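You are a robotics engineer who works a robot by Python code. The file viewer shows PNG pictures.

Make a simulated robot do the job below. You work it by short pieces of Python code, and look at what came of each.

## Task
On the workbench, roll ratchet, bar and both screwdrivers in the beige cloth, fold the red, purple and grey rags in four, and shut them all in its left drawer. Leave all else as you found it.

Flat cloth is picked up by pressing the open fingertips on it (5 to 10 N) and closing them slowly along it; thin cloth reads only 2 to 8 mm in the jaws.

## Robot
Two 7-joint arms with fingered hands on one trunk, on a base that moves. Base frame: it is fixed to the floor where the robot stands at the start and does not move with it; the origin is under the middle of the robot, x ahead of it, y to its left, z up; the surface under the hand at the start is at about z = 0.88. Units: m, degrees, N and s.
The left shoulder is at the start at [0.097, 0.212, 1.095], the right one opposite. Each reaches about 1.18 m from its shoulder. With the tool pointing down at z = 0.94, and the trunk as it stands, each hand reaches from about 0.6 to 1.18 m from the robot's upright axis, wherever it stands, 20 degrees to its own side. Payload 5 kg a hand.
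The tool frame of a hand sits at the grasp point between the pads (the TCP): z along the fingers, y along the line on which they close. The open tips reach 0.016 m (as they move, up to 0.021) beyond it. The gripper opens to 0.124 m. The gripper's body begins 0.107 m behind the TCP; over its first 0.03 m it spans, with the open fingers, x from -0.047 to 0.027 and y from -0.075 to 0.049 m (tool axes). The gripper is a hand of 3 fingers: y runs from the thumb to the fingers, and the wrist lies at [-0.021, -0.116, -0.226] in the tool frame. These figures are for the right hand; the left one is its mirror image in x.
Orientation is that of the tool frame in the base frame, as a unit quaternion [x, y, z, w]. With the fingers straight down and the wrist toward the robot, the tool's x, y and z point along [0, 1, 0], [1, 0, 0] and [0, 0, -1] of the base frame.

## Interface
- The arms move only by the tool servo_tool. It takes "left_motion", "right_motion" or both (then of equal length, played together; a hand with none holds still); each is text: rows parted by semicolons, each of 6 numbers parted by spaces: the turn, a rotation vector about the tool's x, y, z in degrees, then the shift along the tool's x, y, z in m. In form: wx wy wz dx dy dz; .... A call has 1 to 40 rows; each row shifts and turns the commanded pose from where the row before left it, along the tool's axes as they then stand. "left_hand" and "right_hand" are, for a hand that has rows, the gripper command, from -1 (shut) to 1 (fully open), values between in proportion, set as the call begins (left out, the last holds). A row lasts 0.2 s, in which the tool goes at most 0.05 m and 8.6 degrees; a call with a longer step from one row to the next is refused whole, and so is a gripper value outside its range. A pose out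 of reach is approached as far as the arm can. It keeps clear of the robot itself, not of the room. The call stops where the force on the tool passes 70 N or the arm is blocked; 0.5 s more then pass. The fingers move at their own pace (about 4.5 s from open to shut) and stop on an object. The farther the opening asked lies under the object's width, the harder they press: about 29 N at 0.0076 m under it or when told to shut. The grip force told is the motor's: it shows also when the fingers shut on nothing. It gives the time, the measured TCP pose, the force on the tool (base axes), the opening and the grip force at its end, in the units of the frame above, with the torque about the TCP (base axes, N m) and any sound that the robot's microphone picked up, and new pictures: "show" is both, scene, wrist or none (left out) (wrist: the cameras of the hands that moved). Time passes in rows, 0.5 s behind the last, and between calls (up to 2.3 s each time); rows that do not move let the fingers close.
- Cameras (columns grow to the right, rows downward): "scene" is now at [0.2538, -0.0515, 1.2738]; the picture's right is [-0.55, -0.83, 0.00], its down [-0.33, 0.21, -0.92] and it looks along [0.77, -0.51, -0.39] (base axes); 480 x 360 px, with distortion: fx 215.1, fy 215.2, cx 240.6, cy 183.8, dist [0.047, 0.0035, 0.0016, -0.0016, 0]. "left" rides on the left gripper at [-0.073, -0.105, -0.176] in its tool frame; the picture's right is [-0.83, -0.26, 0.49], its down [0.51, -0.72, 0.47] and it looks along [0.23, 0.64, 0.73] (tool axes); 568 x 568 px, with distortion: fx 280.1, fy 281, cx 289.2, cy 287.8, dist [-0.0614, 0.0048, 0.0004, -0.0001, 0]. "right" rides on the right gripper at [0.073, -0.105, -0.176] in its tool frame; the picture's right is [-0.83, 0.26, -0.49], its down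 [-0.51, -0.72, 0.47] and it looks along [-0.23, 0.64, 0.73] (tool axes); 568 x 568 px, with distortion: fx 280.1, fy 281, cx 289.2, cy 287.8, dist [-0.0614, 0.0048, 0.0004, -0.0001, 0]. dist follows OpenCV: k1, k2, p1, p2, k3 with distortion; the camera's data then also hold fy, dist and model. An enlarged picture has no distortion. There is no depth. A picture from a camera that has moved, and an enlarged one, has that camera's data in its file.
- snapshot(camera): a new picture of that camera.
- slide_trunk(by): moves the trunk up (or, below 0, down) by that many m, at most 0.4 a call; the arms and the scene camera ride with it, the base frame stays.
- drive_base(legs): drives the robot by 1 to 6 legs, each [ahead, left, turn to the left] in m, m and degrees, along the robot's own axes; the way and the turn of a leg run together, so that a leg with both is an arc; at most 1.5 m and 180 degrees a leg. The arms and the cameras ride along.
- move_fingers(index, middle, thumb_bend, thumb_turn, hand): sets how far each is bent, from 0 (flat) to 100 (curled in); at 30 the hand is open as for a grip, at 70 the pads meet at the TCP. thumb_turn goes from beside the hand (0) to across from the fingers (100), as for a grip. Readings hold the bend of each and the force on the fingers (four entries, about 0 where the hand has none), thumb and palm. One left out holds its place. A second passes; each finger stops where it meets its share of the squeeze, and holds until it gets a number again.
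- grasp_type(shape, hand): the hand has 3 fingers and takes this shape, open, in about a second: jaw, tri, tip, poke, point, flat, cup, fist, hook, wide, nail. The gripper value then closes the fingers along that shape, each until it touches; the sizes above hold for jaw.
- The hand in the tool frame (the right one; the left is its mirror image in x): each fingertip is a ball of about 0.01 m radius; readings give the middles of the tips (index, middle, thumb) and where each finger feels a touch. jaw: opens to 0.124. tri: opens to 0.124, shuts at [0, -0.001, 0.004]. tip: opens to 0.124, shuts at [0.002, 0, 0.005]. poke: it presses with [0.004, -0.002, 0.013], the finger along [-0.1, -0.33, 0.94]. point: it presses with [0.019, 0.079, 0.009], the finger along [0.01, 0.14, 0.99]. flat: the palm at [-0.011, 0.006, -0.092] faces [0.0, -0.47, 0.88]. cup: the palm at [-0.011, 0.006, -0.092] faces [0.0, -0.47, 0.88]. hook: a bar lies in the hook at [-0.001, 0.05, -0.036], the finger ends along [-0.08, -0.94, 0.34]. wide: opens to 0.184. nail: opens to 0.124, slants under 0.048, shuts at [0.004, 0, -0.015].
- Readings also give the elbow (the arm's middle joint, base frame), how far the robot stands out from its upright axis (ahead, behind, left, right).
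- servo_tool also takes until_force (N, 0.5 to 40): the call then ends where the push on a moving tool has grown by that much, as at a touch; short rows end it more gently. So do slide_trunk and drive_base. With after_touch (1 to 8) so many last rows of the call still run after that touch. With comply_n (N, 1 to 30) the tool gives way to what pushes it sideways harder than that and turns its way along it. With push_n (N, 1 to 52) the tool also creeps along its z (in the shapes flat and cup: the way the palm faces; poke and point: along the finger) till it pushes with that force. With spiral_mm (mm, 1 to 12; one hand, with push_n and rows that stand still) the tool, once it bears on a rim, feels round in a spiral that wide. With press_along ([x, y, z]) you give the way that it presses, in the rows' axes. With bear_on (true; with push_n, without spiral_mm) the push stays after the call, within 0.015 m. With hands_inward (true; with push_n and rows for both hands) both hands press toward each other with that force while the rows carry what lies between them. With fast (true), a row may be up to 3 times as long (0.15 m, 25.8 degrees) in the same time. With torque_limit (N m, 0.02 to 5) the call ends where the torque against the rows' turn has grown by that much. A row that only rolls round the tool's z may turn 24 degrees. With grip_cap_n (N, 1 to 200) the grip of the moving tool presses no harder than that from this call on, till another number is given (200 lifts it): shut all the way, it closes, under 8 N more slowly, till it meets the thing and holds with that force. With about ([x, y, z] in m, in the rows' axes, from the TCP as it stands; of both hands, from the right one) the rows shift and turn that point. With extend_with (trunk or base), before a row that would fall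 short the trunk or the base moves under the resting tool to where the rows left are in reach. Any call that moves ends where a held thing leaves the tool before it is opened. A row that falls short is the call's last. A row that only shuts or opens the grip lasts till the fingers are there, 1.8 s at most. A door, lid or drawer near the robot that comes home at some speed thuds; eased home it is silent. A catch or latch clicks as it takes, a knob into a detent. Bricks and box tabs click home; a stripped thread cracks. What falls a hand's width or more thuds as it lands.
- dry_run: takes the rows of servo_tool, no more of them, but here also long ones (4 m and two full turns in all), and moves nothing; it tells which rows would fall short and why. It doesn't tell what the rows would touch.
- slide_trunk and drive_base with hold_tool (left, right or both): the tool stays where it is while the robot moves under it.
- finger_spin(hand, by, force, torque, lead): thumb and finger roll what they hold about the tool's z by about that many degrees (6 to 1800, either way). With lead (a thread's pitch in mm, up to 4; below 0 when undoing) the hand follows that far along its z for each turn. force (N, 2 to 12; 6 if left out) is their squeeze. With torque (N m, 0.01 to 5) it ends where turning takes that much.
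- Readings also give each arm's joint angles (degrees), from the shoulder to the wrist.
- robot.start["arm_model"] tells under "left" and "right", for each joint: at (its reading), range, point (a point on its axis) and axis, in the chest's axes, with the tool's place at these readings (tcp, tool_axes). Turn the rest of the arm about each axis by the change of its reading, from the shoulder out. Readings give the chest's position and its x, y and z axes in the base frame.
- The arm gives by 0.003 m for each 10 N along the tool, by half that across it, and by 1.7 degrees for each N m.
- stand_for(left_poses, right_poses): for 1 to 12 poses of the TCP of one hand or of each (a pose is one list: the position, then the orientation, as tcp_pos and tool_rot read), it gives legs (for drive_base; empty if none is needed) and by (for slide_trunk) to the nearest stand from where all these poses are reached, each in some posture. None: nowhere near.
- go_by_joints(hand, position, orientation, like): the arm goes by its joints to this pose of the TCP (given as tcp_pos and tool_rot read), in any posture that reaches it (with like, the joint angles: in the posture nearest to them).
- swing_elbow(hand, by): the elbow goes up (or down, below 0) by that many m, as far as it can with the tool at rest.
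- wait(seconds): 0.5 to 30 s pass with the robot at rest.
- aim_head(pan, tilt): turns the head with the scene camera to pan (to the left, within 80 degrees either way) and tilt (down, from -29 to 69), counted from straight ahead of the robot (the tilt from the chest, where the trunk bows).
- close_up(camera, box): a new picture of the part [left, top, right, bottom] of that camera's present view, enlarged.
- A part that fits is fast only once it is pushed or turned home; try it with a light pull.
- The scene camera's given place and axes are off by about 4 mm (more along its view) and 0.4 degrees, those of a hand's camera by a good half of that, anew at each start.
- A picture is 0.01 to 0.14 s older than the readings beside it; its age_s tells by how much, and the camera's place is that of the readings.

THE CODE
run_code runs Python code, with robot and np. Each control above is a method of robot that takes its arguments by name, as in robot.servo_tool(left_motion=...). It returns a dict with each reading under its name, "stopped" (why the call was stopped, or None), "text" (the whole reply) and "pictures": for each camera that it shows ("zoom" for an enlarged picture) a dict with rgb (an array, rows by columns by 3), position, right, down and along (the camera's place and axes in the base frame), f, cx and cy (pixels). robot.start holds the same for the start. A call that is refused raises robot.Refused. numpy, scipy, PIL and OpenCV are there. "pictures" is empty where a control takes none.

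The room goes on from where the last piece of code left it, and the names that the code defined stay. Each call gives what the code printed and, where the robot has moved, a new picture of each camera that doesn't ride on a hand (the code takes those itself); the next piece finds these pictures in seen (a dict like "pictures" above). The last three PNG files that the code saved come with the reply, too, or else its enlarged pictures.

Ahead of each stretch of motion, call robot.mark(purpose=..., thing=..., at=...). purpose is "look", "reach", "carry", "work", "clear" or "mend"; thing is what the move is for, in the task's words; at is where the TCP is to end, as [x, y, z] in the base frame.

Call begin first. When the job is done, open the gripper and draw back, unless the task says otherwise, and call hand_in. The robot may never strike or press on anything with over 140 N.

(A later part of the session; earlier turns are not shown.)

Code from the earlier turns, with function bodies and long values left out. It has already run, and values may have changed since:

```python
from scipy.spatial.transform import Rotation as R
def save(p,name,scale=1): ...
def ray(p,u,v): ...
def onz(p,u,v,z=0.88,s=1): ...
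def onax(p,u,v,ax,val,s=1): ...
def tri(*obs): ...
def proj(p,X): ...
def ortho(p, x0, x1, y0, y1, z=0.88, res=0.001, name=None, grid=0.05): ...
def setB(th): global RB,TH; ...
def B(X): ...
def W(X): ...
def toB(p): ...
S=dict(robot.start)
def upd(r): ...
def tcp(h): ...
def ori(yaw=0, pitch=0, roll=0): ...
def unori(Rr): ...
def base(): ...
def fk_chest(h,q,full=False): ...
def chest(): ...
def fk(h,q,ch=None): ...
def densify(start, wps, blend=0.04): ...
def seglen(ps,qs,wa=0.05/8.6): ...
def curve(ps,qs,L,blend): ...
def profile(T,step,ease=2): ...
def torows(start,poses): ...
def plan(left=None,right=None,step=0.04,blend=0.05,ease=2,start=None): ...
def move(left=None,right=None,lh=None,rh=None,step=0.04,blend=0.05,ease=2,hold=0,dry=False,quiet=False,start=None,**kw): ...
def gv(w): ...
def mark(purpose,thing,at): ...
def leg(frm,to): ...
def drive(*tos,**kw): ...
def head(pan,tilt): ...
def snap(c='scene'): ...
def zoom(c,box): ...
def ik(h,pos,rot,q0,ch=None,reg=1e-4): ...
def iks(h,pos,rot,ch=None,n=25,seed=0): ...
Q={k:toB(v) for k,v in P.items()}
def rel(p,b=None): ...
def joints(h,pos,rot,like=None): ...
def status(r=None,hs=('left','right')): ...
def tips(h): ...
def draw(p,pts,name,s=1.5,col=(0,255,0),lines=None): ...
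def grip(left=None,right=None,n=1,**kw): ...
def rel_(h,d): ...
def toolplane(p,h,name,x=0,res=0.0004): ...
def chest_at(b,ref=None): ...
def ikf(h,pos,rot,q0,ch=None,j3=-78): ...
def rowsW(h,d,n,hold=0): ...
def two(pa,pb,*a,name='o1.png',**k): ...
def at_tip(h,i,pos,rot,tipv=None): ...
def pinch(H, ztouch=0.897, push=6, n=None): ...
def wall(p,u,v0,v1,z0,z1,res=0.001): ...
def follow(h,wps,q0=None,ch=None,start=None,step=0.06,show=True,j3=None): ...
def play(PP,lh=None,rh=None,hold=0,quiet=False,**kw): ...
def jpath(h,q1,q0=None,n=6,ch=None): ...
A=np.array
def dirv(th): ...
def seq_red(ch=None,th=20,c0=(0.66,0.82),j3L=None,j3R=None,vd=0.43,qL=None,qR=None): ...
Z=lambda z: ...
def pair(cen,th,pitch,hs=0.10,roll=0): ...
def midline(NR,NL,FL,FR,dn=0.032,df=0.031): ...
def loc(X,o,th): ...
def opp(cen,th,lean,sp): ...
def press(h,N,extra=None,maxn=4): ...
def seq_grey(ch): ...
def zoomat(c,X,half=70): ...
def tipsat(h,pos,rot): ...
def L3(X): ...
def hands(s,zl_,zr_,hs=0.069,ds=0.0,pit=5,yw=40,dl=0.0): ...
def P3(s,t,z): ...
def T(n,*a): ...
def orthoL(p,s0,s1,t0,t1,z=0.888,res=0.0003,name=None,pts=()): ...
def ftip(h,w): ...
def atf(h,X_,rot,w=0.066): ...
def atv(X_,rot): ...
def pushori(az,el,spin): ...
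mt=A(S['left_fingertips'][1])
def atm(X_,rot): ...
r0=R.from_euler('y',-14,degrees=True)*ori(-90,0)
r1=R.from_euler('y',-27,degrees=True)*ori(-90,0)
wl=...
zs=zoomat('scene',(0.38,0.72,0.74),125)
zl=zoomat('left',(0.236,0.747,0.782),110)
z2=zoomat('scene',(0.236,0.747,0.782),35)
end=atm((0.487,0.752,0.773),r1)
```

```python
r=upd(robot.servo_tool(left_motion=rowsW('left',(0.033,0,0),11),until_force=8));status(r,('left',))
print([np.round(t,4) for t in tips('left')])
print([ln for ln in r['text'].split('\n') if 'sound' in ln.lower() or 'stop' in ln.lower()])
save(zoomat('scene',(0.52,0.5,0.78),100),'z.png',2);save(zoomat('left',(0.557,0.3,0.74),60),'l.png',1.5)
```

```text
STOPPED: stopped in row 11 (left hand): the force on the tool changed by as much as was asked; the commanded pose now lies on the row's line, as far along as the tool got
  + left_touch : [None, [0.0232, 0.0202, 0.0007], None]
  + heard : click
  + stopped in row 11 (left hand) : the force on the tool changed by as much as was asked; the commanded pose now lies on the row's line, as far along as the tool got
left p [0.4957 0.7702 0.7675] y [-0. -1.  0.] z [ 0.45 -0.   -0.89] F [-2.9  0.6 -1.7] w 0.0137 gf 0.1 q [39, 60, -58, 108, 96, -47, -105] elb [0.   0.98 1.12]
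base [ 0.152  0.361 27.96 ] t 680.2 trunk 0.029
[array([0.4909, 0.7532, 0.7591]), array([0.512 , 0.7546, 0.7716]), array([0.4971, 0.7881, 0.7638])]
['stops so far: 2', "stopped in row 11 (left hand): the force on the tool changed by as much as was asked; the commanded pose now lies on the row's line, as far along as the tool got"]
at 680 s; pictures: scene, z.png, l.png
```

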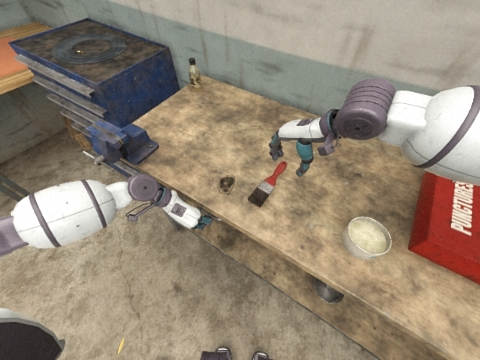

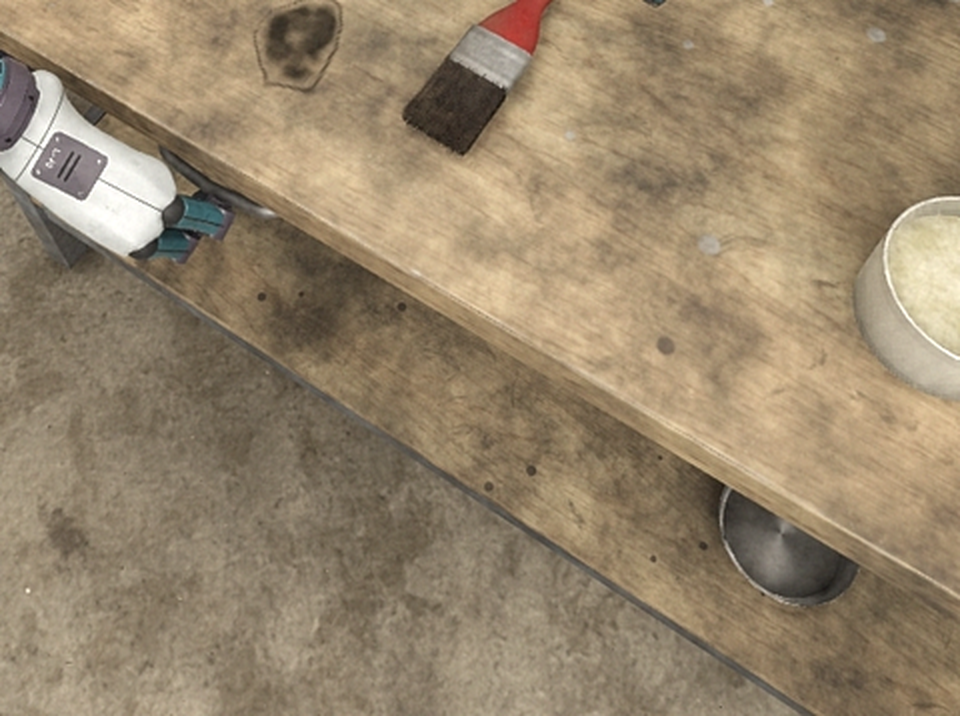

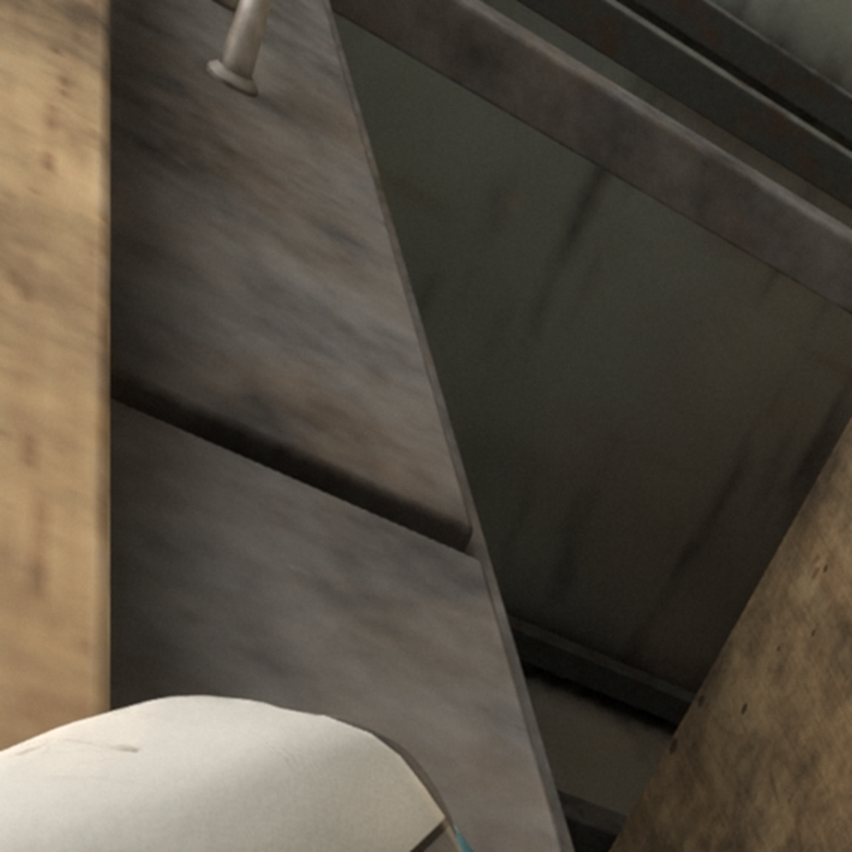

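```python
p_,q_=tcp('left')
L=[(p_+A((-0.07,0,0.015)),None),(A((0.33,0.79,0.86)),R.from_euler('y',-12,degrees=True)*ori(-85,0))]
Rr=[(A((0.665,0.54,1.05)),ori(72,0)),(A((0.61,0.53,1.07)),ori(66,0))]
follow('right',Rr);follow('left',L)
mark('clear','left drawer',L[-1][0])
r=move(left=L,right=Rr,lh=1,rh=1,step=0.018,blend=0.04,hold=3)
p=snap('scene');save(p,'s.png',2)
save(snap('left'),'l.png',1.5);save(snap('right'),'r.png',1.5)
```

```text
right [0.665 0.54  1.05 ] err 0.0 q [ 85.  57. -80. 131.  59. -60.  34.] elb [ 0.7  -0.02  1.27] wr [0.65 0.42 1.28]
right [0.61 0.53 1.07] err 0.0 q [ 86.  56. -80. 140.  53. -68.  49.] elb [ 0.7  -0.01  1.27] wr [0.58 0.42 1.3 ]
left [0.426 0.77  0.782] err 0.0 q [  34.   69.  -58.  115.   98.  -42. -107.] elb [-0.05  0.99  1.17] wr [0.34 0.89 0.99]
left [0.33 0.79 0.86] err 0.0 q [ 36.  82. -58. 125. 104. -49. -94.] elb [-0.1   1.    1.27] wr [0.29 0.91 1.08]
  + left_mean force : [0.78, -0.1, -0.07]
  + right_mean force : [-0.28, 0.17, 0.19]
left p [0.3314 0.7891 0.8613] y [ 0.1  -1.    0.02] z [ 0.21  0.   -0.98] F [ 0.9  0.1 -0.1] w 0.1177 gf 0.0 q [33, 82, -54, 125, 104, -48, -94] elb [-0.1   1.    1.27]
right p [0.6105 0.5301 1.0702] y [0.41 0.91 0.  ] z [ 0. -0. -1.] F [-0.3 -0.1  0.1] w 0.1192 gf 0.0 q [85, 56, -79, 140, 53, -69, 48] elb [ 0.7  -0.01  1.26]
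base [ 0.152  0.361 27.96 ] t 683.6 trunk 0.029
at 684 s; pictures: scene, s.png, l.png, r.png
```

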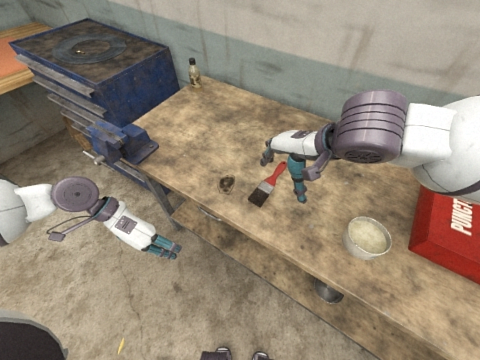

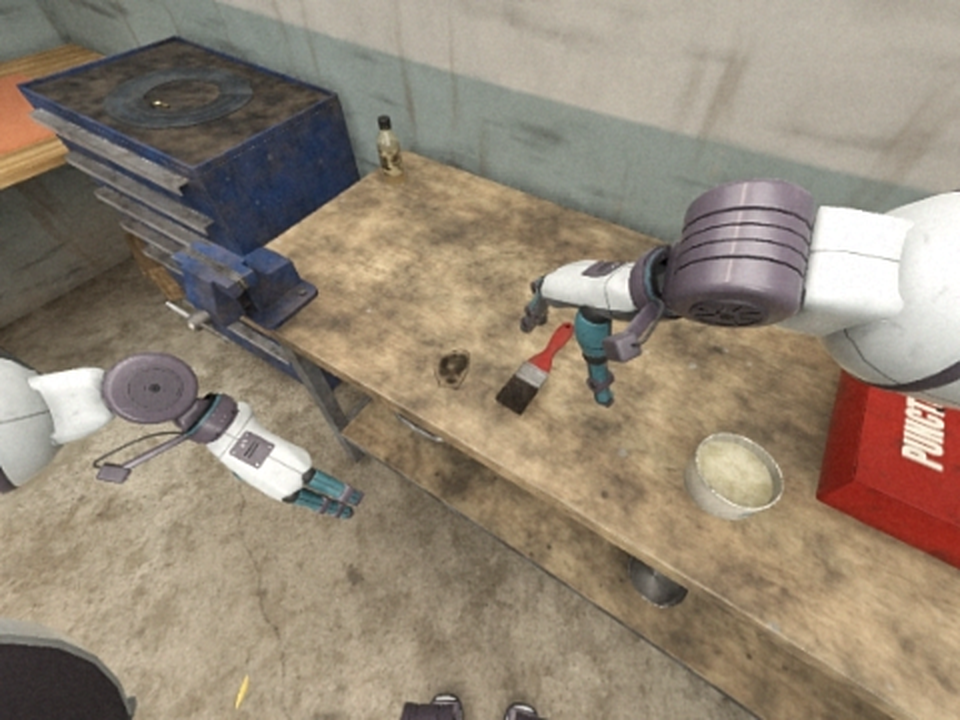

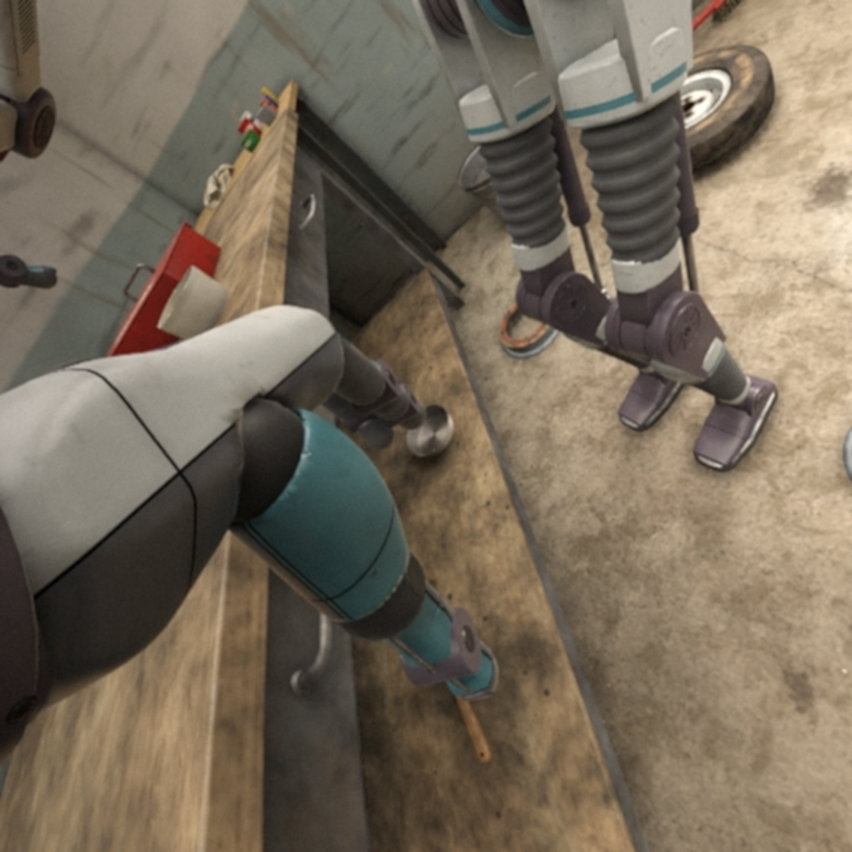

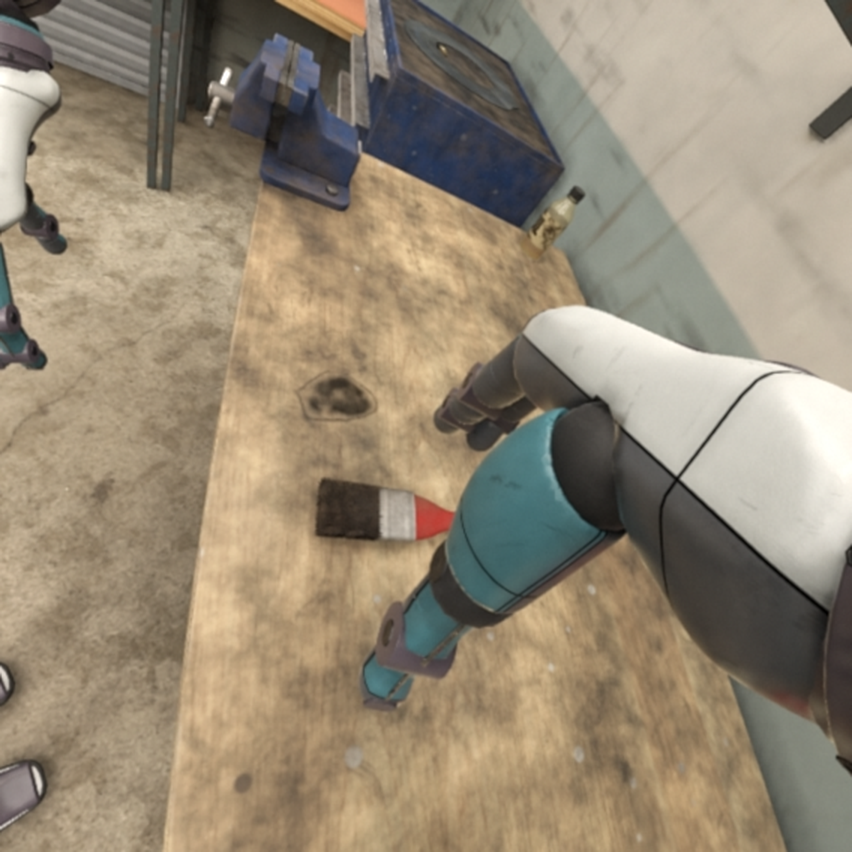

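```python
mark('look','other rags on the rail',tcp('right')[0])
p=head(-42,20);save(p,'s.png',2)
save(Q['ps_rail'],'s_old.png',1.5)
```

```text
at 686 s; pictures: scene, s.png, s_old.png
```

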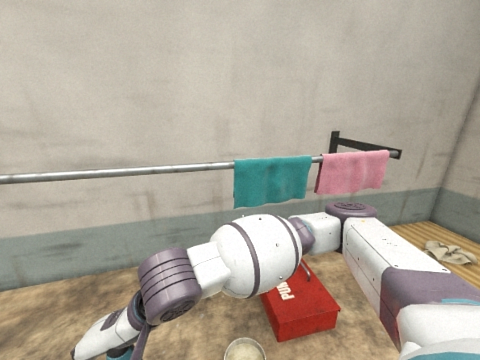

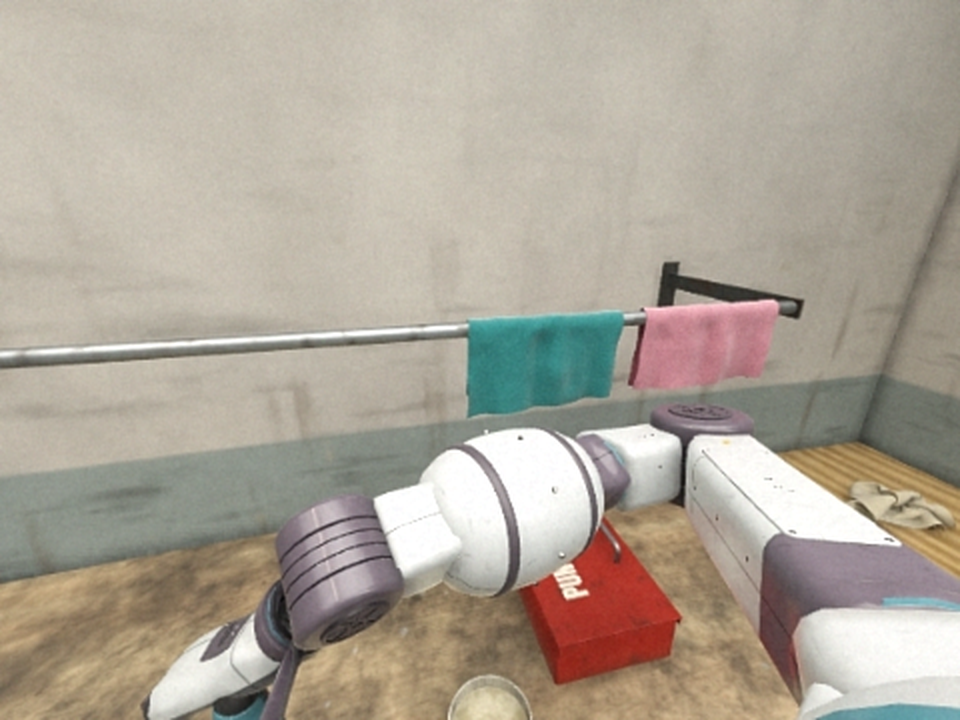

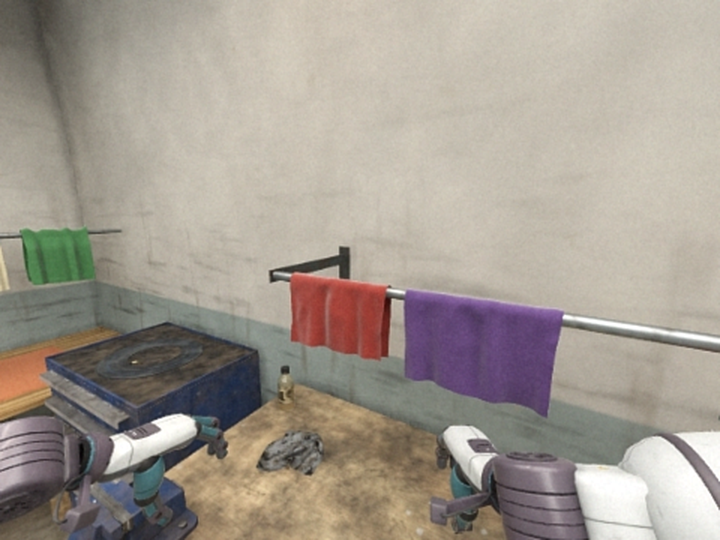

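Request:
hand_in()

```text
Handed in.
```

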